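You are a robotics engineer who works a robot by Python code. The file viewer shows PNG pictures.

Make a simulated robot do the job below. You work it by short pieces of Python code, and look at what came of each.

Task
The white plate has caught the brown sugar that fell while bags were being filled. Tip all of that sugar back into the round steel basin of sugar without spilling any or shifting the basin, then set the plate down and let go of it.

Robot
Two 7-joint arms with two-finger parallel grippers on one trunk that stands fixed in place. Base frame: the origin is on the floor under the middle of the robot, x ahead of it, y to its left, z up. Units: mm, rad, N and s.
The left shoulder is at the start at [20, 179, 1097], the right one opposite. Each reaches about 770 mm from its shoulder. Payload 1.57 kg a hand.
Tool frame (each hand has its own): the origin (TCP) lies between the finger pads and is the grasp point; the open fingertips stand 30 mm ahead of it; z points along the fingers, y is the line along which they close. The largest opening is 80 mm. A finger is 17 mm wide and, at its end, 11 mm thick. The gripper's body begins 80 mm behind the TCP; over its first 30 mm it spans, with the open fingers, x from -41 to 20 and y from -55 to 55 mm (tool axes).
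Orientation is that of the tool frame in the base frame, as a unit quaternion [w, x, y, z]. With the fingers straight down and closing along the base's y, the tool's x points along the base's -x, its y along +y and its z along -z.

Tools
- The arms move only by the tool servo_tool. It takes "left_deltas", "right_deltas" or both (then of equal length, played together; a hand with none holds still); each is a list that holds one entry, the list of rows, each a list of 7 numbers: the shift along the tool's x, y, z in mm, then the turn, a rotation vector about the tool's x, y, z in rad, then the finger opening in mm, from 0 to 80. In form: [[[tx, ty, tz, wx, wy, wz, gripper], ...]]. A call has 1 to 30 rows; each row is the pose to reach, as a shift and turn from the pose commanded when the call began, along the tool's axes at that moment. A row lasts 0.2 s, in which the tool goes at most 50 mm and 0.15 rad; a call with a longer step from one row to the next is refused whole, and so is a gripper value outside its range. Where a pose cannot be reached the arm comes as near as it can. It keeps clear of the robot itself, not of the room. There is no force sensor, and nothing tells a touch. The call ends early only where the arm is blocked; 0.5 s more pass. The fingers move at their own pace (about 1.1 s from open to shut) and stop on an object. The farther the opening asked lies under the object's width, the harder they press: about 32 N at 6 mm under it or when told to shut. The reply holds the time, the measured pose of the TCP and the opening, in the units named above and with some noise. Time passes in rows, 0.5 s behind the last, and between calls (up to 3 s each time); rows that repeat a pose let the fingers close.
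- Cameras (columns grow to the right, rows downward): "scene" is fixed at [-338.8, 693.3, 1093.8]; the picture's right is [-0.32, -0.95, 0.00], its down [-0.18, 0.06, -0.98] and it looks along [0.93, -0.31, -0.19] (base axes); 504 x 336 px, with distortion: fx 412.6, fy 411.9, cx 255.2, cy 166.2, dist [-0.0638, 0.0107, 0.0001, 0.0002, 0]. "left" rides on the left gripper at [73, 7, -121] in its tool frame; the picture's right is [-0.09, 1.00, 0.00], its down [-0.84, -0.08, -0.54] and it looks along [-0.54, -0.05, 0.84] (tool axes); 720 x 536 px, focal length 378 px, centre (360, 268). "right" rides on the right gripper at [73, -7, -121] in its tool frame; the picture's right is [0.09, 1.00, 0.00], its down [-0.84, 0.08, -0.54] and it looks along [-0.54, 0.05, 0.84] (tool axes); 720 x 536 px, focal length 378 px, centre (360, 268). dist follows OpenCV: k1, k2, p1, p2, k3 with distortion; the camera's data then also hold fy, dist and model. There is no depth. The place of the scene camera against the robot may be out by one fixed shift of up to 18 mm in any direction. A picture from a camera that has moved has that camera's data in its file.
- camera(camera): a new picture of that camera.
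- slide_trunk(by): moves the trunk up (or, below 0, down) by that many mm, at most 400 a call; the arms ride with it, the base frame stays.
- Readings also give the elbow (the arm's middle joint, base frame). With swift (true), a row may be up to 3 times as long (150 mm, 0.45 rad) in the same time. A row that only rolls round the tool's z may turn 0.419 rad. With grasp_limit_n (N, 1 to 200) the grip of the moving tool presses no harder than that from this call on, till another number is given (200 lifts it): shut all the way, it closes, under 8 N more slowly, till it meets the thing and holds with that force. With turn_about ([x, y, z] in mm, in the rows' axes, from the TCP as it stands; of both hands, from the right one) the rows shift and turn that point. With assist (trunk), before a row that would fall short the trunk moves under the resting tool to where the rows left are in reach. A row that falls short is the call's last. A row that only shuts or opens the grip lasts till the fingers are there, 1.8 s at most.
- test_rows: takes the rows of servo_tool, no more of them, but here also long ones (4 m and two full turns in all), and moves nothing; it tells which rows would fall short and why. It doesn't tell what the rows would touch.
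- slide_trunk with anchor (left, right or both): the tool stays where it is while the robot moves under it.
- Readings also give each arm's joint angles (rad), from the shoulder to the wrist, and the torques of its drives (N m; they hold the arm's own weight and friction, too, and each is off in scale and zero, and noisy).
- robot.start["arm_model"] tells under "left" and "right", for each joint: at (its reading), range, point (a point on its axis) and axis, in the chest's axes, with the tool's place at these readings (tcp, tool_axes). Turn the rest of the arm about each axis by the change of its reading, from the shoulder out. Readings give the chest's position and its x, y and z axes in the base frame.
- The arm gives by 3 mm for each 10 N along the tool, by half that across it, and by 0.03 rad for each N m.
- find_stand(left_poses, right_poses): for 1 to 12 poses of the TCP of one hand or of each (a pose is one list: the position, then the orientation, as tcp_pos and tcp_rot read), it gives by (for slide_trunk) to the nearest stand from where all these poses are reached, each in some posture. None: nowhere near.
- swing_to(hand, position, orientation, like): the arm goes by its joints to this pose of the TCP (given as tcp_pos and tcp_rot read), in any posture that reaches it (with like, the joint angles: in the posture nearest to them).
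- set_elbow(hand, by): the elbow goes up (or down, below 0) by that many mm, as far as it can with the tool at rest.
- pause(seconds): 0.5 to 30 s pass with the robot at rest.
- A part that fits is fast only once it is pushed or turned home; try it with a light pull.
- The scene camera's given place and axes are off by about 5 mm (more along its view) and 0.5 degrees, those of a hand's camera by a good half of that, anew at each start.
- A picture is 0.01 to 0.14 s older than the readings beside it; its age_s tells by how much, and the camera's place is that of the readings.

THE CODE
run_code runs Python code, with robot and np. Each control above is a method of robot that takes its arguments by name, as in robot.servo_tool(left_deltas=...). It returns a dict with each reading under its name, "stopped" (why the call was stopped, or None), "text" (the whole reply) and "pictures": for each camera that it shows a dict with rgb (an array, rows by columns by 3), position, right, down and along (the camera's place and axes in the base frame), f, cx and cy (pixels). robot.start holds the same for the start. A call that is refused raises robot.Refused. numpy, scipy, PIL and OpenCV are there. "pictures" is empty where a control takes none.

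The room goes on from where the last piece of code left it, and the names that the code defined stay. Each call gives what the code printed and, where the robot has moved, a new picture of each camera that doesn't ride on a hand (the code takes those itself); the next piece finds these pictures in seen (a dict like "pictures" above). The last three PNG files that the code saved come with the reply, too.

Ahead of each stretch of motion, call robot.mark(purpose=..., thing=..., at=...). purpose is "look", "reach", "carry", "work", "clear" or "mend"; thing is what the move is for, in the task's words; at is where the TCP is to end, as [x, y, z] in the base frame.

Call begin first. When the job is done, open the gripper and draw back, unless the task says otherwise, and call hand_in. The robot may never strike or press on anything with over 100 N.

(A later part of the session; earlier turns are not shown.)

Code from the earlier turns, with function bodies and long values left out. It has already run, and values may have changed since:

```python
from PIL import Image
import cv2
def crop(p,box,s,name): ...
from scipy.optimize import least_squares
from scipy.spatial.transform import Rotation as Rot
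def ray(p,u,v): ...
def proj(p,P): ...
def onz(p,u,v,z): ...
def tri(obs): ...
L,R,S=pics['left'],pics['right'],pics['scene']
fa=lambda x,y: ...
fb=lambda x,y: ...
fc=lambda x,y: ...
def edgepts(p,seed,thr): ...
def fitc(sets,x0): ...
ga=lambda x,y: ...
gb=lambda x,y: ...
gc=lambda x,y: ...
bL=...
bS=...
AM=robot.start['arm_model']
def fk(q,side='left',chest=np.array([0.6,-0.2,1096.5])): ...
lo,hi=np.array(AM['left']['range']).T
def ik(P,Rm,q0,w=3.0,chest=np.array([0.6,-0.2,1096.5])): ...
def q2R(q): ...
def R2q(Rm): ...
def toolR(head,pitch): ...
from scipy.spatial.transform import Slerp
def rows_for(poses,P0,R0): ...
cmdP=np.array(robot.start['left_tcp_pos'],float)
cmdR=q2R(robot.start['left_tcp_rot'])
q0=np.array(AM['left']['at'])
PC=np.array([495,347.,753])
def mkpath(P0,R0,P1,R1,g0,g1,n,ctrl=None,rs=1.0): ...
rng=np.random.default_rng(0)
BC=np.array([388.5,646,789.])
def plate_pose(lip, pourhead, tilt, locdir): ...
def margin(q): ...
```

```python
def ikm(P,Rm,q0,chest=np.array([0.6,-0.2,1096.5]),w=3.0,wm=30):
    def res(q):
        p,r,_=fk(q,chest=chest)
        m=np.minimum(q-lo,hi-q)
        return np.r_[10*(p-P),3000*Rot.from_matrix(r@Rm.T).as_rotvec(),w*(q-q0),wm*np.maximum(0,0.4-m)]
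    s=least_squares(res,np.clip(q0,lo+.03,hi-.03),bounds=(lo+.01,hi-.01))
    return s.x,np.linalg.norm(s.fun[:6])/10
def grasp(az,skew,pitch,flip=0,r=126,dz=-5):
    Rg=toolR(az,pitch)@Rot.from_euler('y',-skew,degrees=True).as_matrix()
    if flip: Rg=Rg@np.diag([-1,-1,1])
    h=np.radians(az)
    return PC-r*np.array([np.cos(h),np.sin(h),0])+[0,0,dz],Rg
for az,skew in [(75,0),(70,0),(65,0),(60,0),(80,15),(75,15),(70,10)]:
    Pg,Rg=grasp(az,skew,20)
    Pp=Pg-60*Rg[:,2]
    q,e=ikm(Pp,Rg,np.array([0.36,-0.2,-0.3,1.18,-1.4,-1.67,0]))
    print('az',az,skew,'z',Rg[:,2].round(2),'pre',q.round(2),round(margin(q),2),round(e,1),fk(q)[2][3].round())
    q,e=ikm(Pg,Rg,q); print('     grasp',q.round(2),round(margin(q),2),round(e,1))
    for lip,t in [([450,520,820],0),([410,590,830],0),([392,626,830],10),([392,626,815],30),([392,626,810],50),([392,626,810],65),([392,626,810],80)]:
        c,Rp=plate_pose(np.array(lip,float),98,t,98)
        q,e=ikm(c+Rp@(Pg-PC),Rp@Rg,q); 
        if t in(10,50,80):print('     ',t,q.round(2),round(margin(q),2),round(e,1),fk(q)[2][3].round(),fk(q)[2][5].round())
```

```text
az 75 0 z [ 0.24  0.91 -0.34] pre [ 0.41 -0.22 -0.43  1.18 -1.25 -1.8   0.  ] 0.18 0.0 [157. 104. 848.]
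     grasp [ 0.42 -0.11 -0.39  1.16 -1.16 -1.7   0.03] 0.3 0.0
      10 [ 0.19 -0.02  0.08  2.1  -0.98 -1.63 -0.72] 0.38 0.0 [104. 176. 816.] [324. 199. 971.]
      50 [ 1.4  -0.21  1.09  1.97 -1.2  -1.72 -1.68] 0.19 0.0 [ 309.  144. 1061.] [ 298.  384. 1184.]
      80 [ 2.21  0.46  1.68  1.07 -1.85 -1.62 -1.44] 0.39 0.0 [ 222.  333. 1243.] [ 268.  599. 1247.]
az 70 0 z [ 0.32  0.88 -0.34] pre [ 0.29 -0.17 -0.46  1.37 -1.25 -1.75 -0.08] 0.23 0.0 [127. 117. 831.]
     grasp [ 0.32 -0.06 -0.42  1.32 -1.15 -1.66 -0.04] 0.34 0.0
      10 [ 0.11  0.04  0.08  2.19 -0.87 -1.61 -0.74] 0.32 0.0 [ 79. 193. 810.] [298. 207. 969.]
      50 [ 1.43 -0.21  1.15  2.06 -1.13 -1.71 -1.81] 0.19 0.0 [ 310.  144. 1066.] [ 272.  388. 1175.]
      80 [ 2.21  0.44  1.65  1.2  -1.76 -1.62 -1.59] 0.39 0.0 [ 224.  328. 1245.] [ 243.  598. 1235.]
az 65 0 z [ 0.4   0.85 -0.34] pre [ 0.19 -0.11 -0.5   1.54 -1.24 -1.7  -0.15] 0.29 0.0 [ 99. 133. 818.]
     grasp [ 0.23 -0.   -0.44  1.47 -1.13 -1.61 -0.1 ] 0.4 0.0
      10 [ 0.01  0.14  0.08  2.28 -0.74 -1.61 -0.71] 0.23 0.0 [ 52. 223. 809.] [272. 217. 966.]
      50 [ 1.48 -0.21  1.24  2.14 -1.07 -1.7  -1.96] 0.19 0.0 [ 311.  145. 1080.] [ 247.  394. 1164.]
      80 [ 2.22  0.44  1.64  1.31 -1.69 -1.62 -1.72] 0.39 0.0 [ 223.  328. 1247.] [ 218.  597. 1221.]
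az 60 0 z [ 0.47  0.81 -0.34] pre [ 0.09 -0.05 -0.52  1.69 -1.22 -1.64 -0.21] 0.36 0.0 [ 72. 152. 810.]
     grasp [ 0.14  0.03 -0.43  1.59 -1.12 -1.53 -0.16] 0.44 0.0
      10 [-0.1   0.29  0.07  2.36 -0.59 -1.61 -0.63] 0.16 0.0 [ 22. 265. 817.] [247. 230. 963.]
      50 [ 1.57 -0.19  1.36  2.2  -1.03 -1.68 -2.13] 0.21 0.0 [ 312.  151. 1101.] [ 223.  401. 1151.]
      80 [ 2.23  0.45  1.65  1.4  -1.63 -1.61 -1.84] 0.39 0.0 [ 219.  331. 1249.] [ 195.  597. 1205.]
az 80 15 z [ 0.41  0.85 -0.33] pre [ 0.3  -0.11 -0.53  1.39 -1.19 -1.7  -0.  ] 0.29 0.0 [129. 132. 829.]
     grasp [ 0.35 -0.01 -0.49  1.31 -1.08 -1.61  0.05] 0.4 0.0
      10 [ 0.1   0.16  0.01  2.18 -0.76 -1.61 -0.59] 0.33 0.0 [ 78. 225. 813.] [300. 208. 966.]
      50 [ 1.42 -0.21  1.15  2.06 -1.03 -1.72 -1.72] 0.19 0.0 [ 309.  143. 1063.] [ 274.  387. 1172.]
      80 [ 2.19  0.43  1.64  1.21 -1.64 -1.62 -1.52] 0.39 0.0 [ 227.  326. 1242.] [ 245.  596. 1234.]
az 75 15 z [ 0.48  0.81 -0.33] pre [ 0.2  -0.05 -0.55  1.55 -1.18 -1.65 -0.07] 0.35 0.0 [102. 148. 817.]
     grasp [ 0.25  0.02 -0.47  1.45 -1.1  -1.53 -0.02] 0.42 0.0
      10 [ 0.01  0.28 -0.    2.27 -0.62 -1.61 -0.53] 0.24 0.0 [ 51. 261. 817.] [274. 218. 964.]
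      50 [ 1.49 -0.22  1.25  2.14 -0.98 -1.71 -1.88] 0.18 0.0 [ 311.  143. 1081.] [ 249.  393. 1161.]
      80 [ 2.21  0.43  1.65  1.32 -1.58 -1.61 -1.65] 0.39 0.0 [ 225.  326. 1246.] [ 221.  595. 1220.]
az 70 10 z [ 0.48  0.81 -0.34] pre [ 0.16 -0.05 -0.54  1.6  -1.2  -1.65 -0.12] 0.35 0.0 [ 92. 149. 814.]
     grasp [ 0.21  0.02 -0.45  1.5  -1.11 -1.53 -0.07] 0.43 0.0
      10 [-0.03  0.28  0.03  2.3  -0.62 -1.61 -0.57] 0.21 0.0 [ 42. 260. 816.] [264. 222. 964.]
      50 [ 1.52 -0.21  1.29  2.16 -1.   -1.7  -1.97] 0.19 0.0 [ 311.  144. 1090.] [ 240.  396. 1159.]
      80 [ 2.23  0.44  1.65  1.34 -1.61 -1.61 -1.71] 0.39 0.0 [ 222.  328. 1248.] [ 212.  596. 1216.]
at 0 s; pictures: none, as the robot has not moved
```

```python
def pour_seq(ph,loc=98,back=22):
    h=np.radians(ph); lip=BC-back*np.array([np.cos(h),np.sin(h),0])
    return [(lip+[0,0,dz],t) for dz,t in [(45,0),(40,10),(30,20),(25,30),(22,40),(22,50),(22,60),(22,70),(22,80)]]
for az in (68,):
  for tz in (0,100,200,300):
    for ph in (45,60,75,90):
        Pg,Rg=grasp(az,0,20); Pp=Pg-60*Rg[:,2]
        ch=np.array([0.6,-0.2,1096.5+min(tz,100)])
        q,e=ikm(Pp,Rg,np.array([0.3,-0.1,-0.45,1.3,-1.25,-1.7,0]),chest=ch); m0=margin(q); qp=q.copy()
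        q,e=ikm(Pg,Rg,q,chest=ch)
        ch=np.array([0.6,-0.2,1096.5+tz])
        qs=[];es=[]
        c0,Rp0=plate_pose(pour_seq(ph)[0][0],ph,0,98)
        for P,Rm,g in mkpath(Pg+[0,0,80],Rg,c0+Rp0@(Pg-PC),Rp0@Rg,0,0,4):
            q,e=ikm(P,Rm,q,chest=ch)
        for lip,t in pour_seq(ph):
            c,Rp=plate_pose(lip,ph,t,98)
            q,e=ikm(c+Rp@(Pg-PC),Rp@Rg,q,chest=ch); qs.append(q);es.append(e)
        qs=np.array(qs)
        print(az,tz,ph,'m0 %.2f'%m0,'m %.2f'%min(map(margin,qs)),'e %.1f'%max(es),'travel %.1f'%np.abs(np.diff(qs,axis=0)).sum(),qs[0].round(1),qs[4].round(1),qs[-1].round(1),fk(qs[4],chest=ch)[2][3].round(),fk(qs[-1],chest=ch)[2][3].round())
```

```text
68 0 45 m0 0.26 m 0.03 e 51.3 travel 11.5 [-0.8  0.   1.2  2.   1.7 -0.9 -2.6] [-0.8  0.8  1.5  1.9  1.6 -1.7 -1.5] [-0.8  2.   0.4  0.2  2.5 -2.  -1.9] [-106.  411.  971.] [ 128.  443. 1164.]
68 0 60 m0 0.26 m 0.01 e 15.5 travel 11.4 [-0.8 -0.1  0.9  2.4  0.8 -0.5 -1.8] [-0.7  0.8  1.4  2.2  1.3 -1.6 -1. ] [-0.8  2.   0.5  0.2  2.5 -1.9 -1.6] [-100.  407.  958.] [ 127.  443. 1165.]
68 0 75 m0 0.26 m 0.01 e 41.0 travel 15.9 [-0.8  0.3  0.3  2.5 -0.6 -1.  -0.5] [-0.7  1.   1.2  2.4  1.1 -1.6 -0.5] [-0.1  1.8  0.2  0.8  2.2 -1.7 -1.1] [-69. 433. 981.] [  54.  461. 1168.]
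68 0 90 m0 0.26 m 0.02 e 0.0 travel 11.9 [-0.3  0.3 -0.   2.3 -0.8 -1.4 -0.5] [ 1.2 -0.3  1.1  2.3 -0.9 -1.8 -2. ] [ 2.3  0.5  1.7  1.1 -1.9 -1.6 -1.7] [ 291.  121. 1000.] [ 200.  350. 1253.]
68 100 45 m0 0.31 m 0.01 e 185.1 travel 7.4 [-0.8  1.6 -1.   1.7 -1.3 -1.4  1.4] [-0.4  2.3 -1.3  1.9 -1.8 -0.9  2.7] [-1.1  2.5 -1.5  1.5 -1.8 -1.7  3. ] [  89.  412. 1360.] [ 220.  374. 1285.]
68 100 60 m0 0.31 m 0.17 e 3.0 travel 13.9 [-0.8  1.4 -0.7  2.  -1.  -1.4  1. ] [ 0.5  2.3 -1.4  2.2 -0.9 -0.1  1.7] [ 1.8  1.3 -1.9  0.2 -0.9  1.8  1.5] [ -53.  420. 1345.] [ 130.  450. 1215.]
68 100 75 m0 0.31 m 0.06 e 0.0 travel 9.9 [-0.7  0.7 -0.2  2.1 -0.9 -1.2  0.2] [-0.7  0.7  0.9  2.4  0.8 -1.4 -0.6] [-0.7  1.5  0.9  0.9  1.9 -1.6 -1. ] [ -96.  390. 1030.] [  37.  471. 1189.]
68 100 90 m0 0.31 m 0.15 e 0.0 travel 7.5 [-0.3  0.4 -0.2  1.9 -0.9 -1.4 -0. ] [-0.4  0.9  0.5  2.3  0.5 -1.6 -0.1] [-0.3  1.3  0.8  1.3  1.6 -1.6 -0.6] [ -17.  421. 1036.] [  22.  466. 1141.]
68 200 45 m0 0.31 m 0.01 e 176.7 travel 6.0 [-0.5  1.2 -1.   1.3 -1.5 -1.2  1.5] [-0.7  2.1 -1.1  1.7 -1.6 -0.9  2.5] [-1.1  2.4 -1.2  1.5 -1.7 -1.4  3. ] [ 110.  447. 1374.] [ 207.  393. 1370.]
68 200 60 m0 0.31 m 0.01 e 183.0 travel 7.4 [-0.5  1.1 -0.8  1.6 -1.2 -1.2  1. ] [-0.5  2.1 -1.   2.  -1.1 -0.7  2.1] [-1.   2.4 -1.1  1.7 -1.6 -1.1  3. ] [  94.  444. 1397.] [ 190.  396. 1396.]
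68 200 75 m0 0.31 m 0.31 e 0.0 travel 10.2 [-0.4  0.8 -0.6  1.7 -0.9 -1.3  0.6] [-0.3  2.  -0.8  2.2 -0.2 -0.7  1.4] [-0.5  1.8 -0.4  0.9 -0.2  1.1  1.6] [  70.  455. 1379.] [  75.  463. 1339.]
68 200 90 m0 0.31 m 0.36 e 0.0 travel 8.2 [-0.1  0.5 -0.6  1.5 -0.8 -1.4  0.4] [-0.5  1.   0.2  2.2  0.3 -1.3  0.1] [-0.2  1.1  0.7  1.2  1.5 -1.5 -0.7] [ -33.  421. 1141.] [  17.  452. 1191.]
68 300 45 m0 0.31 m 0.01 e 174.5 travel 9.5 [-0.1  0.6 -1.6  0.2 -1.4 -1.2  2. ] [ 0.   1.6 -1.5  1.4 -2.  -0.6  2.5] [-1.1  2.2 -0.9  1.5 -1.8 -1.   3. ] [  24.  471. 1384.] [ 177.  421. 1448.]
68 300 60 m0 0.31 m 0.01 e 167.1 travel 13.6 [ 0.   0.3 -1.3  0.  -1.4 -1.1  1.9] [ 0.1  1.6 -1.4  1.7 -1.  -0.4  1.7] [-1.1  2.2 -0.7  1.6 -1.6 -0.8  3. ] [  26.  471. 1388.] [ 163.  428. 1453.]
68 300 75 m0 0.31 m 0.01 e 171.9 travel 17.6 [ 0.2  0.2 -1.3  0.  -1.1 -1.1  1.5] [ 0.   1.5 -1.1  1.9 -0.2 -0.6  1.1] [-1.1  1.8 -0.   0.9  0.1  0.9  1.4] [  34.  469. 1360.] [  95.  462. 1399.]
68 300 90 m0 0.31 m 0.01 e 180.9 travel 12.2 [ 0.4  0.1 -1.   0.  -1.  -1.1  1.2] [ 0.7  0.5  1.9  0.  -1.5 -0.3 -1. ] [ 0.9  1.   2.   0.  -0.8 -1.4 -1.5] [ 179.  336. 1207.] [ 118.  440. 1308.]
at 0 s; pictures: none, as the robot has not moved
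```

```python
m=AM['left']; AX=np.array(m['axis']);AX/=np.linalg.norm(AX,axis=1)[:,None]; PT=np.array(m['point']); AT=np.array(m['at']); T0=np.array(m['tcp']); RT0=np.array(m['tool_axes']).T
RT0=Rot.from_matrix(RT0).as_matrix()
KS=[np.array([[0,-a[2],a[1]],[a[2],0,-a[0]],[-a[1],a[0],0]]) for a in AX]; K2=[k@k for k in KS]; I3=np.eye(3)
def fkj(q,tz=0):
    Rm=I3;t=np.array([0.6,-0.2,1096.5+tz]);ps=np.zeros((7,3));ax=np.zeros((7,3))
    for i in range(7):
        ps[i]=Rm@PT[i]+t; ax[i]=Rm@AX[i]; d=q[i]-AT[i]
        Ri=I3+np.sin(d)*KS[i]+(1-np.cos(d))*K2[i]
        t=t+Rm@(PT[i]-Ri@PT[i]); Rm=Rm@Ri
    P=Rm@T0+t
    J=np.r_[np.cross(ax,P-ps).T,300*ax.T]
    return P,Rm@RT0,ps,J
def track(q,P,Rm,tz=0,it=12,avoid=0.3,band=0.35):
    q=q.copy()
    for k in range(it):
        p,r,ps,J=fkj(q,tz)
        e=np.r_[P-p,300*Rot.from_matrix(Rm@r.T).as_rotvec()]
        Ji=J.T@np.linalg.inv(J@J.T+25*np.eye(6))
        g=np.maximum(0,band-(q-lo))-np.maximum(0,band-(hi-q))
        dq=Ji@e+((np.eye(7)-Ji@J)@g*avoid if k<it-4 else 0)
        dq*=min(1,0.2/max(1e-9,np.abs(dq).max()))
        q=np.clip(q+dq,lo,hi)
    p,r,ps,J=fkj(q,tz)
    return q,np.linalg.norm(np.r_[P-p,300*Rot.from_matrix(Rm@r.T).as_rotvec()])
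def dzf(t): return np.interp(t,[0,10,20,30,40],[45,40,30,25,22])
def sim(az,tz0,tz,ph,loc=98,flip=0,skew=0,verbose=False,tmax=75):
    Pg,Rg=grasp(az,skew,20,flip); Pp=Pg-60*Rg[:,2]
    qi=np.array([0.3,-0.1,-0.45,1.3,-1.25,-1.7,0]) if not flip else np.array([0.3,-0.1,-0.45,1.3,1.9,1.7,0])
    q,e=track(qi,Pp,Rg,tz0,it=40); m0=margin(q); e0=e
    q,e=track(q,Pg,Rg,tz0)
    h=np.radians(ph); lip=BC-22*np.array([np.cos(h),np.sin(h),0])
    c0,Rp0=plate_pose(lip+[0,0,45],ph,0,loc)
    qs=[];es=[]
    for i,(P,Rm,g) in enumerate(mkpath(Pg,Rg,c0+Rp0@(Pg-PC),Rp0@Rg,0,0,10,ctrl=Pg+[0,0,90])):
        q,e=track(q,P,Rm,tz0+(tz-tz0)*(i+1)/10); qs.append(q);es.append(e)
    for t in range(3,tmax+1,3):
        c,Rp=plate_pose(lip+[0,0,dzf(t)],ph,t,loc)
        q,e=track(q,c+Rp@(Pg-PC),Rp@Rg,tz); qs.append(q);es.append(e)
        if verbose: print(t,q.round(2),round(e,1),fkj(q,tz)[2][3].round(),fkj(q,tz)[2][5].round())
    qs=np.array(qs)
    print(az,tz0,tz,ph,loc,'m0 %.2f e0 %.0f'%(m0,e0),'m %.2f'%min(map(margin,qs)),'e %.1f'%max(es),'trav %.1f'%np.abs(np.diff(qs[9:],axis=0)).sum(),'max %.2f'%np.abs(np.diff(qs[9:],axis=0)).max(),qs[9].round(1),qs[-1].round(1),fkj(qs[-1],tz)[2][3].round())
for az in (70,):
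  for tz0,tz in ((0,0),(100,100),(150,150),(100,200),(100,250)):
    for ph in (70,80,90,98,110): sim(az,tz0,tz,ph)
```

```text
70 0 0 70 98 m0 0.24 e0 0 m 0.00 e 88.7 trav 8.6 max 0.18 [-1.   0.6  0.3  2.5 -0.6 -1.  -0.2] [-0.8  1.6  1.4  1.   1.7 -1.9 -1. ] [  46.  470. 1115.]
70 0 0 80 98 m0 0.24 e0 0 m 0.00 e 58.7 trav 8.4 max 0.15 [-0.6  0.5  0.   2.4 -0.7 -1.4 -0.3] [-0.8  1.5  1.4  1.2  1.7 -1.8 -0.7] [  34.  471. 1103.]
70 0 0 90 98 m0 0.24 e0 0 m 0.04 e 0.0 trav 10.6 max 0.16 [-0.2  0.3 -0.1  2.3 -0.9 -1.5 -0.4] [ 2.1  0.4  1.5  1.3 -1.7 -1.7 -1.8] [ 245.  310. 1231.]
70 0 0 98 98 m0 0.24 e0 0 m 0.13 e 0.0 trav 8.7 max 0.13 [ 0.   0.2 -0.1  2.  -1.  -1.6 -0.5] [ 2.   0.3  1.5  1.4 -1.6 -1.7 -1.7] [ 262.  290. 1220.]
70 0 0 110 98 m0 0.24 e0 0 m 0.20 e 0.0 trav 6.6 max 0.10 [ 0.3  0.1 -0.1  1.6 -1.1 -1.6 -0.4] [ 1.9  0.2  1.4  1.5 -1.4 -1.7 -1.5] [ 282.  265. 1196.]
70 100 100 70 98 m0 0.27 e0 0 m 0.00 e 0.0 trav 11.6 max 0.30 [-0.8  1.  -0.3  2.1 -0.9 -1.3  0.5] [-0.6  1.4  1.   1.1  1.7 -1.6 -1. ] [  20.  470. 1169.]
70 100 100 80 98 m0 0.27 e0 0 m 0.06 e 0.0 trav 8.0 max 0.14 [-0.5  0.8 -0.4  2.1 -0.8 -1.4  0.2] [-0.6  1.3  1.   1.3  1.6 -1.6 -0.7] [  10.  468. 1155.]
70 100 100 90 98 m0 0.27 e0 0 m 0.17 e 0.0 trav 6.6 max 0.12 [-0.2  0.6 -0.4  1.9 -0.8 -1.6  0.1] [-0.2  1.2  0.8  1.4  1.4 -1.7 -0.5] [  23.  461. 1119.]
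70 100 100 98 98 m0 0.27 e0 0 m 0.00 e 40.9 trav 9.8 max 0.25 [-0.   0.4 -0.4  1.7 -0.9 -1.6 -0. ] [ 1.7  0.3  1.5  1.5 -1.3 -1.7 -1.8] [ 288.  292. 1234.]
70 100 100 110 98 m0 0.27 e0 0 m 0.20 e 0.0 trav 7.4 max 0.11 [ 0.3  0.2 -0.3  1.3 -1.  -1.6  0. ] [ 1.6  0.2  1.5  1.6 -1.1 -1.7 -1.5] [ 300.  265. 1207.]
70 150 150 70 98 m0 0.06 e0 3 m 0.00 e 1322.3 trav 30.8 max 0.99 [ 0.1 -0.4 -2.6  0.  -2.9 -2.   1.1] [ 0.8 -0.4 -1.   0.  -1.3 -1.1  3. ] [ 209.   43. 1069.]
70 150 150 80 98 m0 0.06 e0 3 m 0.00 e 1343.9 trav 28.5 max 0.78 [ 0.3 -0.4 -2.6  0.  -2.9 -2.   1. ] [-0.8 -0.4 -1.7  0.  -1.9 -2.   3. ] [-169.   39. 1073.]
70 150 150 90 98 m0 0.06 e0 3 m 0.00 e 1366.1 trav 26.6 max 0.81 [ 0.6 -0.4 -2.6  0.  -2.9 -2.   0.8] [ 0.5 -0.4 -2.1  0.  -2.3 -1.4  3. ] [ 137.   43. 1015.]
70 150 150 98 98 m0 0.06 e0 3 m 0.06 e 11.0 trav 6.3 max 0.11 [ 0.   0.4 -0.4  1.5 -0.9 -1.5  0.2] [-0.   1.   0.7  1.5  1.2 -1.7 -0.4] [  36.  440. 1115.]
70 150 150 110 98 m0 0.06 e0 3 m 0.00 e 1393.8 trav 22.6 max 0.84 [ 1.2 -0.3 -2.6  0.  -2.9 -2.   0.3] [-0.2 -0.4 -0.9  0.  -1.2 -1.5  3. ] [-12.  44. 989.]
70 100 200 70 98 m0 0.27 e0 0 m 0.28 e 0.0 trav 11.9 max 0.22 [-0.5  0.8 -0.5  1.7 -1.  -1.2  0.7] [ 0.5  1.7 -1.   1.1 -0.7  1.1  1.8] [  27.  471. 1319.]
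70 100 200 80 98 m0 0.27 e0 0 m 0.25 e 0.0 trav 9.4 max 0.16 [-0.3  0.6 -0.5  1.6 -0.9 -1.3  0.5] [-0.6  1.3  0.8  1.3  1.7 -1.3 -0.8] [-1.000e+00  4.630e+02  1.231e+03]
70 100 200 90 98 m0 0.27 e0 0 m 0.34 e 0.0 trav 7.1 max 0.11 [-0.1  0.5 -0.5  1.5 -0.9 -1.4  0.4] [-0.3  1.1  0.7  1.4  1.3 -1.5 -0.6] [   9.  446. 1177.]
70 100 200 98 98 m0 0.27 e0 0 m 0.33 e 0.0 trav 6.3 max 0.11 [ 0.1  0.3 -0.5  1.3 -0.9 -1.5  0.3] [ 0.   0.9  0.7  1.5  1.  -1.7 -0.5] [  46.  415. 1126.]
70 100 200 110 98 m0 0.27 e0 0 m 0.25 e 0.0 trav 6.3 max 0.19 [ 0.5  0.1 -0.4  0.7 -0.9 -1.4  0.5] [ 0.1  0.8  0.6  1.6  0.8 -1.7 -0.3] [  70.  398. 1109.]
70 100 250 70 98 m0 0.27 e0 0 m 0.32 e 0.0 trav 11.9 max 0.27 [-0.4  0.7 -0.6  1.4 -1.1 -1.1  0.8] [ 0.5  1.6 -1.1  1.1 -0.7  1.   1.8] [  39.  471. 1343.]
70 100 250 80 98 m0 0.27 e0 0 m 0.21 e 0.0 trav 10.5 max 0.21 [-0.2  0.5 -0.6  1.4 -1.  -1.2  0.6] [-0.6  1.3  0.5  1.2  1.8 -1.2 -0.9] [   3.  462. 1275.]
70 100 250 90 98 m0 0.27 e0 0 m 0.33 e 0.0 trav 8.1 max 0.13 [-0.   0.4 -0.6  1.2 -0.9 -1.3  0.5] [-0.5  1.2  0.6  1.4  1.5 -1.2 -0.6] [  -2.  453. 1246.]
70 100 250 98 98 m0 0.27 e0 0 m 0.32 e 0.0 trav 6.9 max 0.16 [ 0.2  0.3 -0.5  0.9 -0.9 -1.3  0.5] [-0.1  0.9  0.6  1.4  1.1 -1.5 -0.5] [  24.  418. 1178.]
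70 100 250 110 98 m0 0.27 e0 0 m 0.30 e 20.6 trav 7.0 max 0.28 [ 0.6  0.1 -0.5  0.3 -0.9 -1.3  0.7] [ 0.1  0.7  0.7  1.5  0.7 -1.6 -0.4] [  72.  375. 1135.]
at 0 s; pictures: none, as the robot has not moved
```

```python
for az in (65,68):
  for tz0,tz in ((100,200),(120,200),(140,140)):
    for ph in (90,95): sim(az,tz0,tz,ph)
for flip in (0,1):
  for Pt,hd,pt in [([415,165,800],66,22),([400,190,860],58,30),([400,250,900],50,40)]:
    Pt=np.array(Pt,float);Rt=toolR(hd,pt)@(np.diag([-1,-1,1]) if flip else I3)
    qi=np.array([0.2,0.1,-0.45,1.3,-1.25,-1.6,0]) if not flip else np.array([0.2,0.1,-0.45,1.3,1.9,1.6,0])
    qt,e=track(qi,Pt,Rt,100,it=40)
    print('flip',flip,Pt,qt.round(2),round(e,1))
    A=fkj(q0,100)[0]
    out=[]
    for s in np.linspace(0,1,11):
        p,r,ps,_=fkj(q0+(qt-q0)*s,100); u=np.clip((p-A)@(Pt-A)/((Pt-A)@(Pt-A)),0,1)
        out.append((p.round().astype(int).tolist(),int(np.linalg.norm(p-A-u*(Pt-A)))))
    print(out)
```

```text
65 100 200 90 98 m0 0.32 e0 0 m 0.35 e 0.0 trav 7.6 max 0.12 [-0.2  0.5 -0.4  1.5 -1.  -1.3  0.3] [-0.6  1.1  0.8  1.5  1.5 -1.3 -0.6] [ -22.  451. 1196.]
65 100 200 95 98 m0 0.32 e0 0 m 0.39 e 0.0 trav 6.6 max 0.11 [-0.1  0.4 -0.4  1.4 -0.9 -1.3  0.3] [-0.3  1.   0.8  1.5  1.2 -1.5 -0.5] [  -0.  429. 1145.]
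65 120 200 90 98 m0 0.31 e0 0 m 0.35 e 0.0 trav 7.7 max 0.12 [-0.2  0.5 -0.5  1.5 -0.9 -1.3  0.4] [-0.6  1.1  0.8  1.5  1.6 -1.2 -0.6] [ -23.  452. 1201.]
65 120 200 95 98 m0 0.31 e0 0 m 0.37 e 0.0 trav 6.7 max 0.11 [-0.1  0.4 -0.4  1.4 -0.9 -1.3  0.3] [-0.3  1.   0.8  1.5  1.3 -1.4 -0.5] [  -3.  431. 1150.]
65 140 140 90 98 m0 0.29 e0 0 m 0.21 e 0.0 trav 6.8 max 0.11 [-0.3  0.6 -0.4  1.8 -0.8 -1.4  0.2] [-0.4  1.1  0.9  1.5  1.4 -1.5 -0.6] [  -2.  449. 1126.]
65 140 140 95 98 m0 0.29 e0 0 m 0.26 e 0.0 trav 6.1 max 0.10 [-0.1  0.5 -0.4  1.7 -0.8 -1.5  0.1] [-0.1  1.   0.8  1.6  1.2 -1.7 -0.5] [  22.  434. 1092.]
68 100 200 90 98 m0 0.30 e0 0 m 0.36 e 0.0 trav 7.3 max 0.11 [-0.1  0.5 -0.5  1.5 -0.9 -1.4  0.4] [-0.4  1.1  0.7  1.4  1.4 -1.4 -0.6] [  -4.  448. 1184.]
68 100 200 95 98 m0 0.30 e0 0 m 0.36 e 0.0 trav 6.5 max 0.10 [-0.   0.4 -0.5  1.4 -0.9 -1.4  0.3] [-0.1  0.9  0.7  1.5  1.1 -1.6 -0.5] [  21.  426. 1139.]
68 120 200 90 98 m0 0.27 e0 0 m 0.33 e 0.0 trav 7.5 max 0.12 [-0.1  0.5 -0.5  1.5 -0.9 -1.4  0.4] [-0.5  1.1  0.7  1.4  1.5 -1.3 -0.6] [  -7.  451. 1192.]
68 120 200 95 98 m0 0.27 e0 0 m 0.33 e 0.0 trav 6.6 max 0.10 [-0.   0.4 -0.5  1.4 -0.9 -1.4  0.3] [-0.2  1.   0.7  1.5  1.2 -1.5 -0.5] [  16.  430. 1145.]
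68 140 140 90 98 m0 0.24 e0 0 m 0.22 e 0.0 trav 6.7 max 0.11 [-0.2  0.6 -0.5  1.8 -0.8 -1.5  0.2] [-0.2  1.1  0.8  1.5  1.3 -1.6 -0.5] [  17.  449. 1123.]
68 140 140 95 98 m0 0.24 e0 0 m 0.29 e 0.0 trav 6.0 max 0.10 [-0.1  0.5 -0.5  1.7 -0.8 -1.5  0.2] [-0.1  1.   0.8  1.5  1.2 -1.7 -0.4] [  27.  441. 1107.]
flip 0 [415. 165. 800.] [ 0.24 -0.11 -0.58  1.25 -1.13 -1.7   0.12] 0.0
[([324, 352, 1223], 0), ([328, 449, 1165], 111), ([316, 523, 1089], 211), ([297, 569, 1002], 291), ([278, 583, 914], 345), ([268, 567, 836], 369), ([272, 526, 774], 360), ([294, 463, 734], 317), ([331, 379, 722], 240), ([375, 278, 743], 132), ([415, 165, 800], 0)]
flip 0 [400. 190. 860.] [ 0.08 -0.04 -0.47  1.8  -1.04 -1.65 -0.32] 0.0
[([324, 352, 1223], 0), ([327, 434, 1160], 100), ([321, 495, 1086], 186), ([311, 530, 1008], 252), ([304, 539, 933], 293), ([305, 522, 866], 307), ([314, 482, 816], 293), ([333, 424, 786], 251), ([357, 351, 781], 183), ([382, 270, 806], 98), ([400, 190, 860], 0)]
flip 0 [400. 250. 900.] [ 0.06  0.05 -0.23  2.12 -0.7  -1.67 -0.71] 0.0
[([324, 352, 1223], 0), ([326, 418, 1165], 80), ([325, 465, 1100], 145), ([324, 491, 1034], 192), ([326, 497, 971], 217), ([334, 482, 917], 221), ([346, 451, 876], 203), ([362, 407, 853], 167), ([379, 354, 849], 118), ([393, 300, 865], 61), ([400, 250, 900], 0)]
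flip 1 [415. 165. 800.] [ 0.24 -0.11 -0.58  1.25  2.01  1.7   0.12] 0.0
[([324, 352, 1223], 0), ([385, 373, 1183], 64), ([441, 402, 1150], 129), ([486, 436, 1113], 189), ([516, 466, 1062], 238), ([530, 481, 999], 270), ([530, 469, 929], 276), ([517, 427, 863], 251), ([494, 357, 814], 194), ([460, 266, 791], 108), ([415, 165, 800], 0)]
flip 1 [400. 190. 860.] [ 0.08 -0.03 -0.47  1.8   2.1   1.66 -0.31] 0.0
[([324, 352, 1223], 0), ([378, 356, 1175], 50), ([429, 358, 1141], 97), ([472, 365, 1114], 138), ([503, 375, 1087], 171), ([520, 383, 1054], 192), ([523, 383, 1012], 197), ([511, 367, 964], 183), ([486, 329, 917], 147), ([448, 269, 879], 85), ([400, 190, 860], 0)]
flip 1 [400. 250. 900.] [ 0.06  0.05 -0.23  2.12  2.45  1.67 -0.71] 0.0
[([324, 352, 1223], 0), ([374, 338, 1182], 39), ([421, 323, 1163], 80), ([461, 318, 1159], 118), ([490, 327, 1159], 146), ([506, 349, 1149], 162), ([509, 372, 1120], 167), ([499, 383, 1071], 159), ([477, 369, 1009], 132), ([444, 324, 946], 80), ([400, 250, 900], 0)]
at 0 s; pictures: none, as the robot has not moved
```

```python
Pg,Rg=grasp(67,0,20); Pp=Pg-60*Rg[:,2]
qpre,e=track(np.array([0.3,-0.1,-0.45,1.3,-1.25,-1.7,0]),Pp,Rg,100,it=40)
res=[]
for Pt in ([400,230,900],[400,250,940],[400,270,980],[420,230,930],[380,220,930]):
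  for hd,pt in [(60,35),(50,45),(40,55),(55,55),(30,60),(20,70)]:
    Pt=np.array(Pt,float);Rt=toolR(hd,pt)
    q=qpre.copy()
    for P,Rm,g in mkpath(Pp,Rg,Pt,Rt,0,0,8): q,e=track(q,P,Rm,100)
    A=fkj(q0,100)[0]; dev=0;mz=1e9;my=0
    for s in np.linspace(0,1,21):
        p,r,ps,_=fkj(q0+(q-q0)*s,100); u=np.clip((p-A)@(Pt-A)/((Pt-A)@(Pt-A)),0,1)
        dev=max(dev,np.linalg.norm(p-A-u*(Pt-A)));mz=min(mz,p[2]);my=max(my,p[1])
    print(Pt,hd,pt,q.round(2),'m %.2f e %.1f dev %.0f minz %.0f maxy %.0f'%(margin(q),e,dev,mz,my),fkj(q,100)[2][5].round())
```

```text
[400. 230. 900.] 60 35 [ 0.1  -0.06 -0.3   1.98 -0.97 -1.69 -0.56] m 0.32 e 0.0 dev 262 minz 827 maxy 519 [ 314.   81. 1020.]
[400. 230. 900.] 50 45 [ 0.1  -0.02 -0.22  2.11 -0.69 -1.73 -0.77] m 0.27 e 0.0 dev 230 minz 844 maxy 493 [ 305.  116. 1049.]
[400. 230. 900.] 40 55 [ 0.15  0.01 -0.11  2.16 -0.42 -1.83 -0.97] m 0.17 e 0.0 dev 205 minz 863 maxy 475 [ 308.  153. 1072.]
[400. 230. 900.] 55 55 [ 0.21 -0.15 -0.07  2.06 -0.68 -1.84 -0.87] m 0.17 e 0.0 dev 224 minz 855 maxy 493 [ 331.  131. 1072.]
[400. 230. 900.] 30 60 [ 0.18  0.15 -0.1   2.18 -0.14 -1.91 -1.01] m 0.10 e 0.0 dev 191 minz 876 maxy 464 [ 309.  178. 1082.]
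[400. 230. 900.] 20 70 [ 0.27  0.29 -0.09  2.1   0.18 -2.01 -1.05] m 0.00 e 5.5 dev 179 minz 889 maxy 456 [ 333.  205. 1097.]
[400. 250. 940.] 60 35 [ 0.15 -0.09 -0.22  2.08 -0.97 -1.72 -0.73] m 0.29 e 0.0 dev 242 minz 864 maxy 510 [ 314.  101. 1060.]
[400. 250. 940.] 50 45 [ 0.17 -0.1  -0.1   2.19 -0.72 -1.77 -0.98] m 0.23 e 0.0 dev 212 minz 883 maxy 486 [ 305.  136. 1089.]
[400. 250. 940.] 40 55 [ 0.24 -0.1   0.03  2.22 -0.49 -1.9  -1.21] m 0.10 e 0.0 dev 191 minz 904 maxy 473 [ 308.  173. 1112.]
[400. 250. 940.] 55 55 [ 0.3  -0.2   0.03  2.12 -0.73 -1.9  -1.05] m 0.10 e 0.0 dev 211 minz 896 maxy 491 [ 331.  151. 1112.]
[400. 250. 940.] 30 60 [ 0.27  0.07  0.03  2.23 -0.2  -2.01 -1.22] m 0.00 e 5.3 dev 179 minz 916 maxy 463 [ 309.  198. 1122.]
[400. 250. 940.] 20 70 [ 0.37  0.39 -0.07  2.14  0.32 -2.01 -1.01] m 0.00 e 45.9 dev 160 minz 935 maxy 449 [ 332.  225. 1139.]
[400. 270. 980.] 60 35 [ 0.22 -0.12 -0.14  2.16 -0.98 -1.75 -0.9 ] m 0.26 e 0.0 dev 224 minz 903 maxy 504 [ 314.  121. 1100.]
[400. 270. 980.] 50 45 [ 0.27 -0.15 -0.    2.25 -0.75 -1.83 -1.16] m 0.17 e 0.0 dev 197 minz 925 maxy 483 [ 305.  156. 1129.]
[400. 270. 980.] 40 55 [ 0.38 -0.17  0.15  2.26 -0.57 -1.98 -1.41] m 0.03 e 0.0 dev 182 minz 949 maxy 475 [ 308.  193. 1152.]
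[400. 270. 980.] 55 55 [ 0.42 -0.25  0.13  2.16 -0.81 -1.95 -1.23] m 0.05 e 0.0 dev 202 minz 940 maxy 494 [ 331.  171. 1152.]
[400. 270. 980.] 30 60 [ 0.44 -0.18  0.26  2.25 -0.47 -2.01 -1.63] m 0.00 e 19.4 dev 173 minz 966 maxy 471 [ 309.  217. 1162.]
[400. 270. 980.] 20 70 [ 0.51  0.11  0.18  2.17 -0.06 -2.01 -1.48] m 0.00 e 122.3 dev 158 minz 995 maxy 463 [ 326.  244. 1187.]
[420. 230. 930.] 60 35 [ 0.2  -0.1  -0.27  1.96 -0.98 -1.72 -0.65] m 0.28 e 0.0 dev 266 minz 848 maxy 520 [ 334.   81. 1050.]
[420. 230. 930.] 50 45 [ 0.21 -0.1  -0.16  2.08 -0.73 -1.76 -0.88] m 0.25 e 0.0 dev 234 minz 866 maxy 495 [ 325.  116. 1079.]
[420. 230. 930.] 40 55 [ 0.27 -0.1  -0.04  2.13 -0.5  -1.87 -1.11] m 0.14 e 0.0 dev 211 minz 886 maxy 480 [ 328.  153. 1102.]
[420. 230. 930.] 55 55 [ 0.33 -0.19 -0.04  2.02 -0.72 -1.89 -0.94] m 0.12 e 0.0 dev 231 minz 877 maxy 498 [ 351.  131. 1102.]
[420. 230. 930.] 30 60 [ 0.3   0.04 -0.03  2.14 -0.24 -1.97 -1.16] m 0.04 e 0.0 dev 198 minz 899 maxy 469 [ 329.  178. 1112.]
[420. 230. 930.] 20 70 [ 0.4   0.2  -0.04  2.05  0.1  -2.01 -1.16] m 0.00 e 38.2 dev 183 minz 917 maxy 462 [ 352.  205. 1128.]
[380. 220. 930.] 60 35 [ 0.08 -0.13 -0.32  2.1  -1.05 -1.74 -0.67] m 0.26 e 0.0 dev 262 minz 840 maxy 510 [ 294.   71. 1050.]
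[380. 220. 930.] 50 45 [ 0.09 -0.13 -0.21  2.23 -0.8  -1.78 -0.91] m 0.23 e 0.0 dev 231 minz 858 maxy 485 [ 285.  106. 1079.]
[380. 220. 930.] 40 55 [ 0.15 -0.15 -0.06  2.28 -0.57 -1.89 -1.16] m 0.11 e 0.0 dev 207 minz 880 maxy 468 [ 288.  143. 1102.]
[380. 220. 930.] 55 55 [ 0.21 -0.23 -0.08  2.18 -0.79 -1.92 -0.98] m 0.09 e 0.0 dev 226 minz 872 maxy 486 [ 311.  121. 1102.]
[380. 220. 930.] 30 60 [ 0.19 -0.08 -0.    2.3  -0.37 -1.99 -1.28] m 0.02 e 0.0 dev 194 minz 894 maxy 460 [ 289.  168. 1112.]
[380. 220. 930.] 20 70 [ 0.31 -0.06  0.09  2.23 -0.2  -2.01 -1.46] m 0.00 e 62.0 dev 182 minz 919 maxy 458 [ 311.  195. 1130.]
at 0 s; pictures: none, as the robot has not moved
```

```python
def show(r,keys=('left_tcp_pos','left_tcp_rot','left_finger_gap','left_joint angles','left_joint torques','left_elbow','chest position','stopped')):
    for k in keys: print(k,r.get(k))
robot.mark(purpose='reach',thing='white plate',at=[446,231,748])
r=robot.slide_trunk(by=100); show(r)
done=False
for Pt,hd,pt in [([410,240,920],55,35),([410,260,950],50,42),([410,290,970],48,45),([410,320,990],45,45)]:
    Pt=np.array(Pt,float);Rt=toolR(hd,pt)
    q=qpre.copy()
    for P,Rm,g in mkpath(Pp,Rg,Pt,Rt,0,0,8): q,e=track(q,P,Rm,100)
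    try:
        r=robot.swing_to(hand='left',position=Pt.tolist(),orientation=R2q(Rt),like=[float(x) for x in q])
        print('swung',Pt,q.round(2)); cmdP,cmdR=Pt,Rt; done=True; break
    except robot.Refused as ex:
        print('refused',Pt,ex)
print(r['text'])
def snap(c,name=None,s=1):
    p=robot.camera(camera=c)['pictures'][c]
    if name:
        im=Image.fromarray(p['rgb']); im.resize((int(im.width*s),int(im.height*s)),Image.BICUBIC).save(name)
    return p
L1=snap('left','l.png',1.5); R1=snap('right','r.png')
```

```text
left_tcp_pos [324.0, 352.1, 1221.7]
left_tcp_rot [0.0, -0.001, 1.0, 0.0]
left_finger_gap 79.9
left_joint angles [-0.148, 2.155, 0.478, 1.649, 2.183, -1.775, 0.332]
left_joint torques [7.15, 7.65, 5.35, -2.78, 0.15, -0.07, -0.16]
left_elbow [72.4, 415.7, 1361.7]
chest position [-0.4, -0.4, 1195.7]
stopped None
swung [410. 240. 920.] [ 0.13 -0.   -0.29  2.05 -0.87 -1.7  -0.66]
time_s: 6.5
left_tcp_pos: [410.6, 240.6, 920.4]
left_tcp_rot: [0.14, 0.266, 0.845, 0.441]
left_finger_gap: 79.9
left_joint angles: [0.129, -0.005, -0.288, 2.047, -0.869, -1.689, -0.654]
left_joint torques: [7.98, -1.82, 0.54, 4.49, -0.51, 0.34, -0.17]
left_elbow: [82.6, 167.2, 911.4]
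right_tcp_pos: [395.2, 66.9, 1159.1]
right_tcp_rot: [0.0, 0.0, 1.0, 0.001]
right_finger_gap: 80.1
right_joint angles: [2.051, 0.082, -1.648, 1.299, -1.1, 1.667, -1.92]
right_joint torques: [12.73, 1.23, 4.47, -2.45, 0.09, 0.02, -0.02]
right_elbow: [281.0, -177.1, 1330.3]
trunk travel left (down, up): [-250.0, 320.0]
chest position: [0.2, 0.8, 1197.6]
chest axes: [[1.0, 0.0, 0.0], [0.0, 1.0, 0.0], [0.0, 0.0, 1.0]]
at 6 s; pictures: scene, l.png, r.png
```

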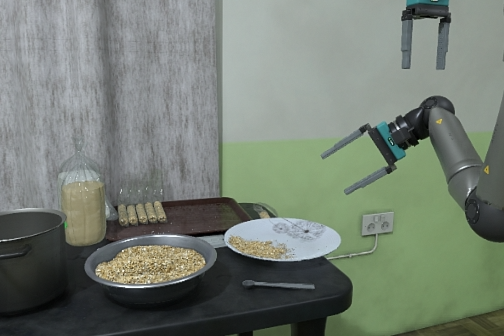

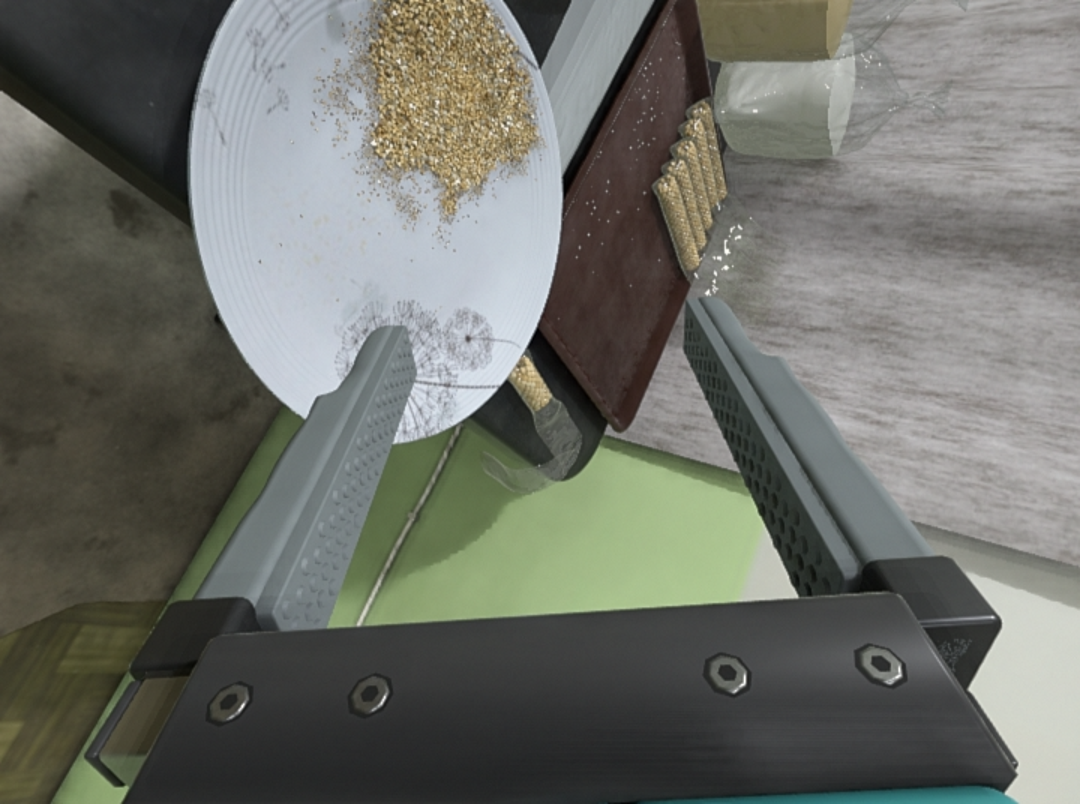

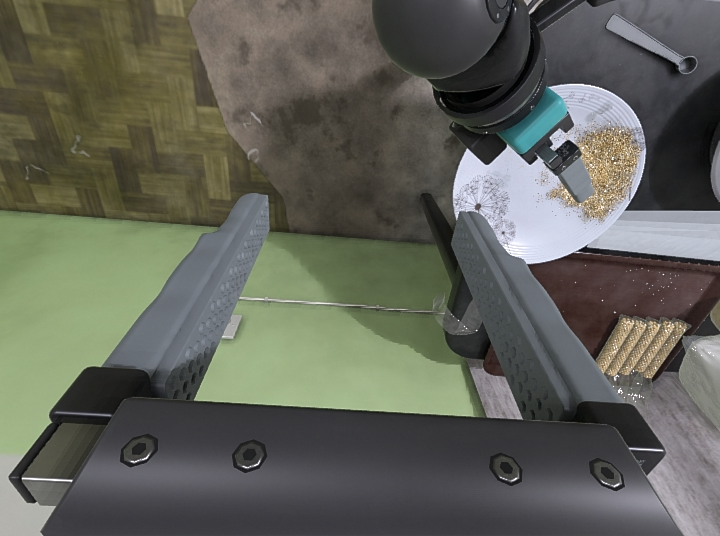

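```python
from scipy.ndimage import map_coordinates, gaussian_filter
def circ(c,r,ang): 
    a=np.radians(ang); return np.c_[c[0]+r*np.cos(a),c[1]+r*np.sin(a),np.full(len(a),c[2])]
def edge_pts(p,c,r,angs,W=9,minjump=45):
    g=gaussian_filter(p['rgb'].astype(float)[:,:,2],0.6); out=[]
    for a in angs:
        u=proj(p,circ(c,r,np.array([a-.5,a,a+.5]))); t=u[2]-u[0]; n=np.array([t[1],-t[0]]);n/=np.linalg.norm(n)
        if n@(u[1]-proj(p,np.array(c))[0])<0:n=-n
        s=np.arange(-W,W,0.25); xy=u[1]+s[:,None]*n
        if xy.min()<1 or xy[:,0].max()>g.shape[1]-2 or xy[:,1].max()>g.shape[0]-2: continue
        v=map_coordinates(g,[xy[:,1],xy[:,0]],order=1); d=v[:-8]-v[8:]
        k=d.argmax()
        if d[k]>minjump and v[max(0,k-2)]>150: out.append(tuple(u[1]+s[k+4]*n))
    return out
angs=np.arange(0,360,4.)
E={}
for n,p in dict(L=L,R=R,L1=L1,R1=R1,S=S).items(): E[n]=edge_pts(p,PC,134.3,angs,W=12 if n=='L1' else 6)
def fitc2(sets,x0):
    def res(x):
        out=[]
        for p,pts in sets:
            C=proj(p,circ(x[:3],x[3],np.arange(0,360,.25)))
            for uv in pts: out.append(np.min(np.linalg.norm(C-uv,axis=1)))
        return out
    def res2(x):
        out=[]
        for p,pts in sets:
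            for u,v in pts:
                P=onz(p,u,v,x[2]); a=np.degrees(np.arctan2(P[1]-x[1],P[0]-x[0]))
                c=proj(p,circ(x[:3],x[3],np.array([a-.2,a,a+.2]))); t=c[2]-c[0];t/=np.linalg.norm(t)
                d=np.array([u,v])-c[1]; out.append(t[0]*d[1]-t[1]*d[0])
        return out
    s=least_squares(res2,x0,loss='soft_l1',f_scale=0.7); return s.x.round(1),np.median(np.abs(s.fun)).round(2)
P_=dict(L=L,R=R,L1=L1,R1=R1,S=S)
for combo in (['L','L1'],['L','R','L1'],['R','R1','L1'],['L','R','L1','R1']):
    print(combo,fitc2([(P_[n],E[n]) for n in combo],[*PC,134.3]))
def overlay(p,curves,name,s=2,pts=None,box=None):
    im=cv2.resize(p['rgb'],None,fx=s,fy=s,interpolation=cv2.INTER_CUBIC).copy()
    for C,col in curves:
        ok=(np.atleast_2d(C)-p['position'])@p['along']>10
        for u,v in proj(p,np.atleast_2d(C)[ok]):
            if abs(u)<5000 and abs(v)<5000: cv2.circle(im,(int((u+.5)*s),int((v+.5)*s)),1,col,-1)
    for u,v in pts or []: cv2.circle(im,(int((u+.5)*s),int((v+.5)*s)),2,(0,255,0),-1)
    im=Image.fromarray(im)
    if box: im=im.crop([b*s for b in box])
    im.save(name)
overlay(L1,[(circ(PC,134.3,np.arange(0,360,2.)),(255,0,0)),(np.c_[np.arange(300,800,5.),np.full(100,277),np.full(100,727)],(255,255,0))],'a.png',3,E['L1'],box=(0,0,450,340))
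Pg,Rg=grasp(67,0,20); Pp=Pg-70*Rg[:,2]
path=mkpath(cmdP,cmdR,Pp,Rg,80,45,10,ctrl=np.array([410,170,870.]))
print(robot.test_rows(left_deltas=[rows_for(path+[(Pg,Rg,45)],cmdP,cmdR)])['text'])
```

```text
['L', 'L1'] (array([499.7, 347.4, 745.9, 135.4]), np.float64(0.26))
['L', 'R', 'L1'] (array([495.9, 347.1, 750.5, 134.5]), np.float64(0.91))
['R', 'R1', 'L1'] (array([493. , 347.1, 752.2, 134.7]), np.float64(0.45))
['L', 'R', 'L1', 'R1'] (array([493.5, 346.9, 752.8, 134.3]), np.float64(0.99))
every row is in reach
at 6 s; pictures: scene, a.png
```

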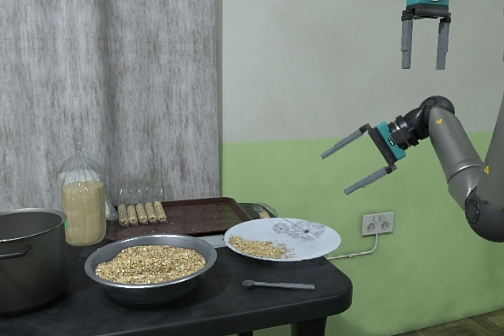

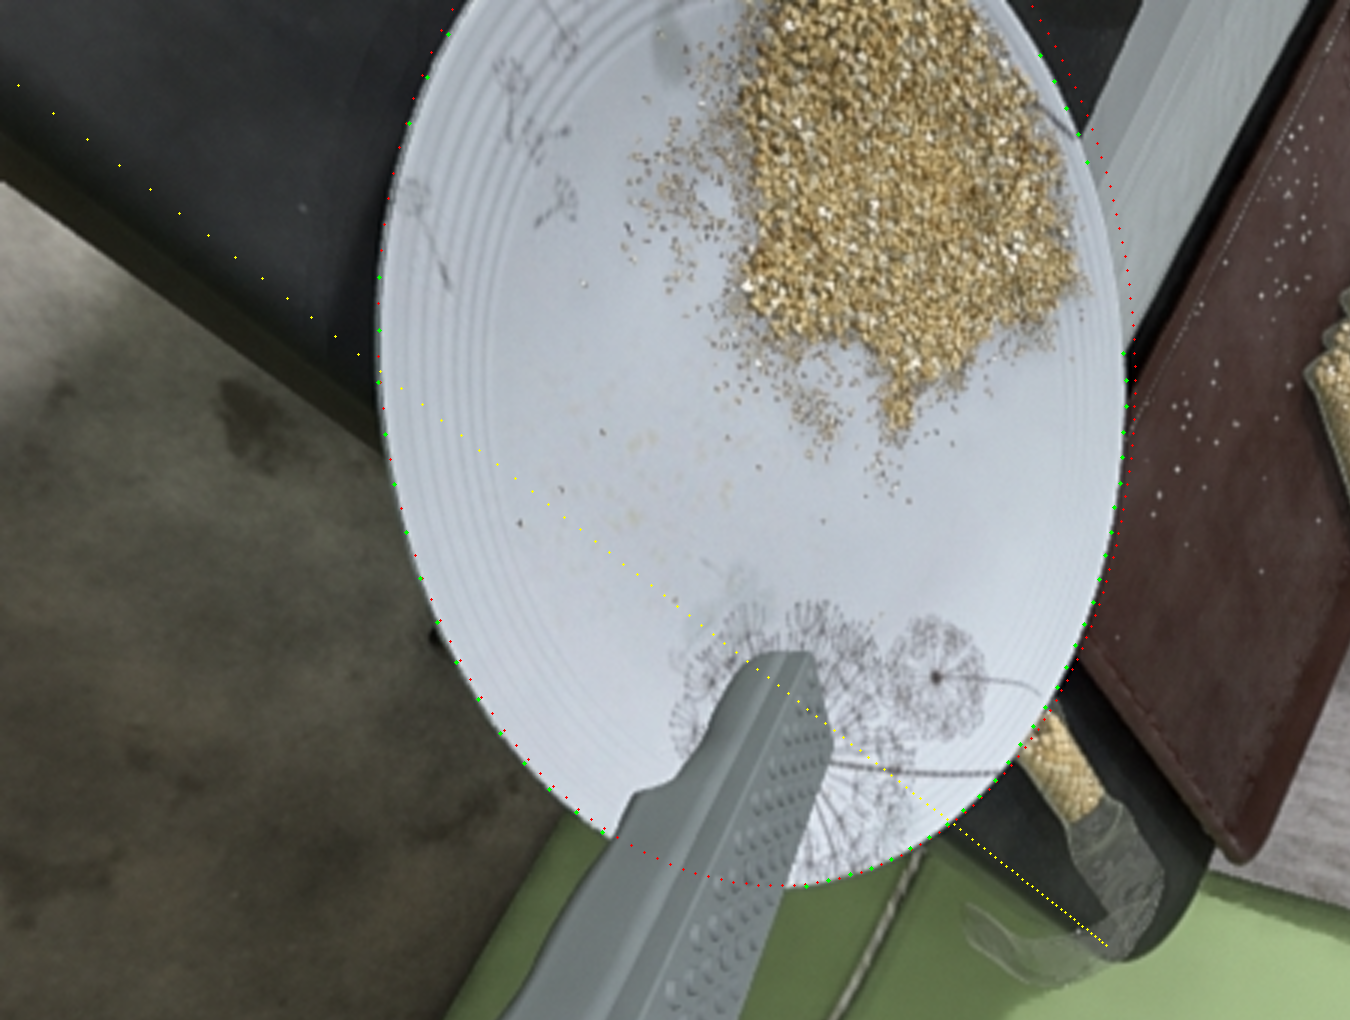

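```python
def go(path,**kw):
    global cmdP,cmdR,last
    r=robot.servo_tool(left_deltas=[rows_for(path,cmdP,cmdR)],**kw); last=r
    P=np.array(r['left_tcp_pos']);Rm=q2R(r['left_tcp_rot'])
    if r['stopped']: 
        print('STOPPED',r['stopped'],r['text']); cmdP,cmdR=P,Rm
    else: cmdP,cmdR=np.array(path[-1][0]),np.array(path[-1][1])
    print('t',r['time_s'],'pos',P,'err',(P-path[-1][0]).round(1),Rot.from_matrix(path[-1][1].T@Rm).as_rotvec().round(3),'gap',r['left_finger_gap'],'\n q',r['left_joint angles'],'tau',r['left_joint torques'],'elbow',r['left_elbow'],'chest',r['chest position'])
    return r
PC=np.array([497.5,347.3,749.])
Pg,Rg=grasp(67,0,20); Pp=Pg-70*Rg[:,2]
robot.mark(purpose='reach',thing='white plate',at=Pg.round().tolist())
r=go(mkpath(cmdP,cmdR,Pp,Rg,80,42,9,ctrl=np.array([410,170,870.])))
L2=snap('left','l.png',2); R2=snap('right','r.png'); S2=snap('scene')
crop(S2,(200,150,440,310),5,'c.png')
```

```text
t 9.2 pos [421.7 170.7 768.3] err [-0.9 -0.1  0.4] [0.001 0.001 0.003] gap 41.7 
 q [0.307, -0.141, -0.559, 0.998, -1.143, -1.637, 0.278] tau [9.75, -4.35, 0.07, 4.55, -0.89, -0.23, -0.1] elbow [131.0, 122.0, 933.8] chest [0.1, 0.8, 1197.7]
at 9 s; pictures: scene, l.png, r.png, c.png
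```

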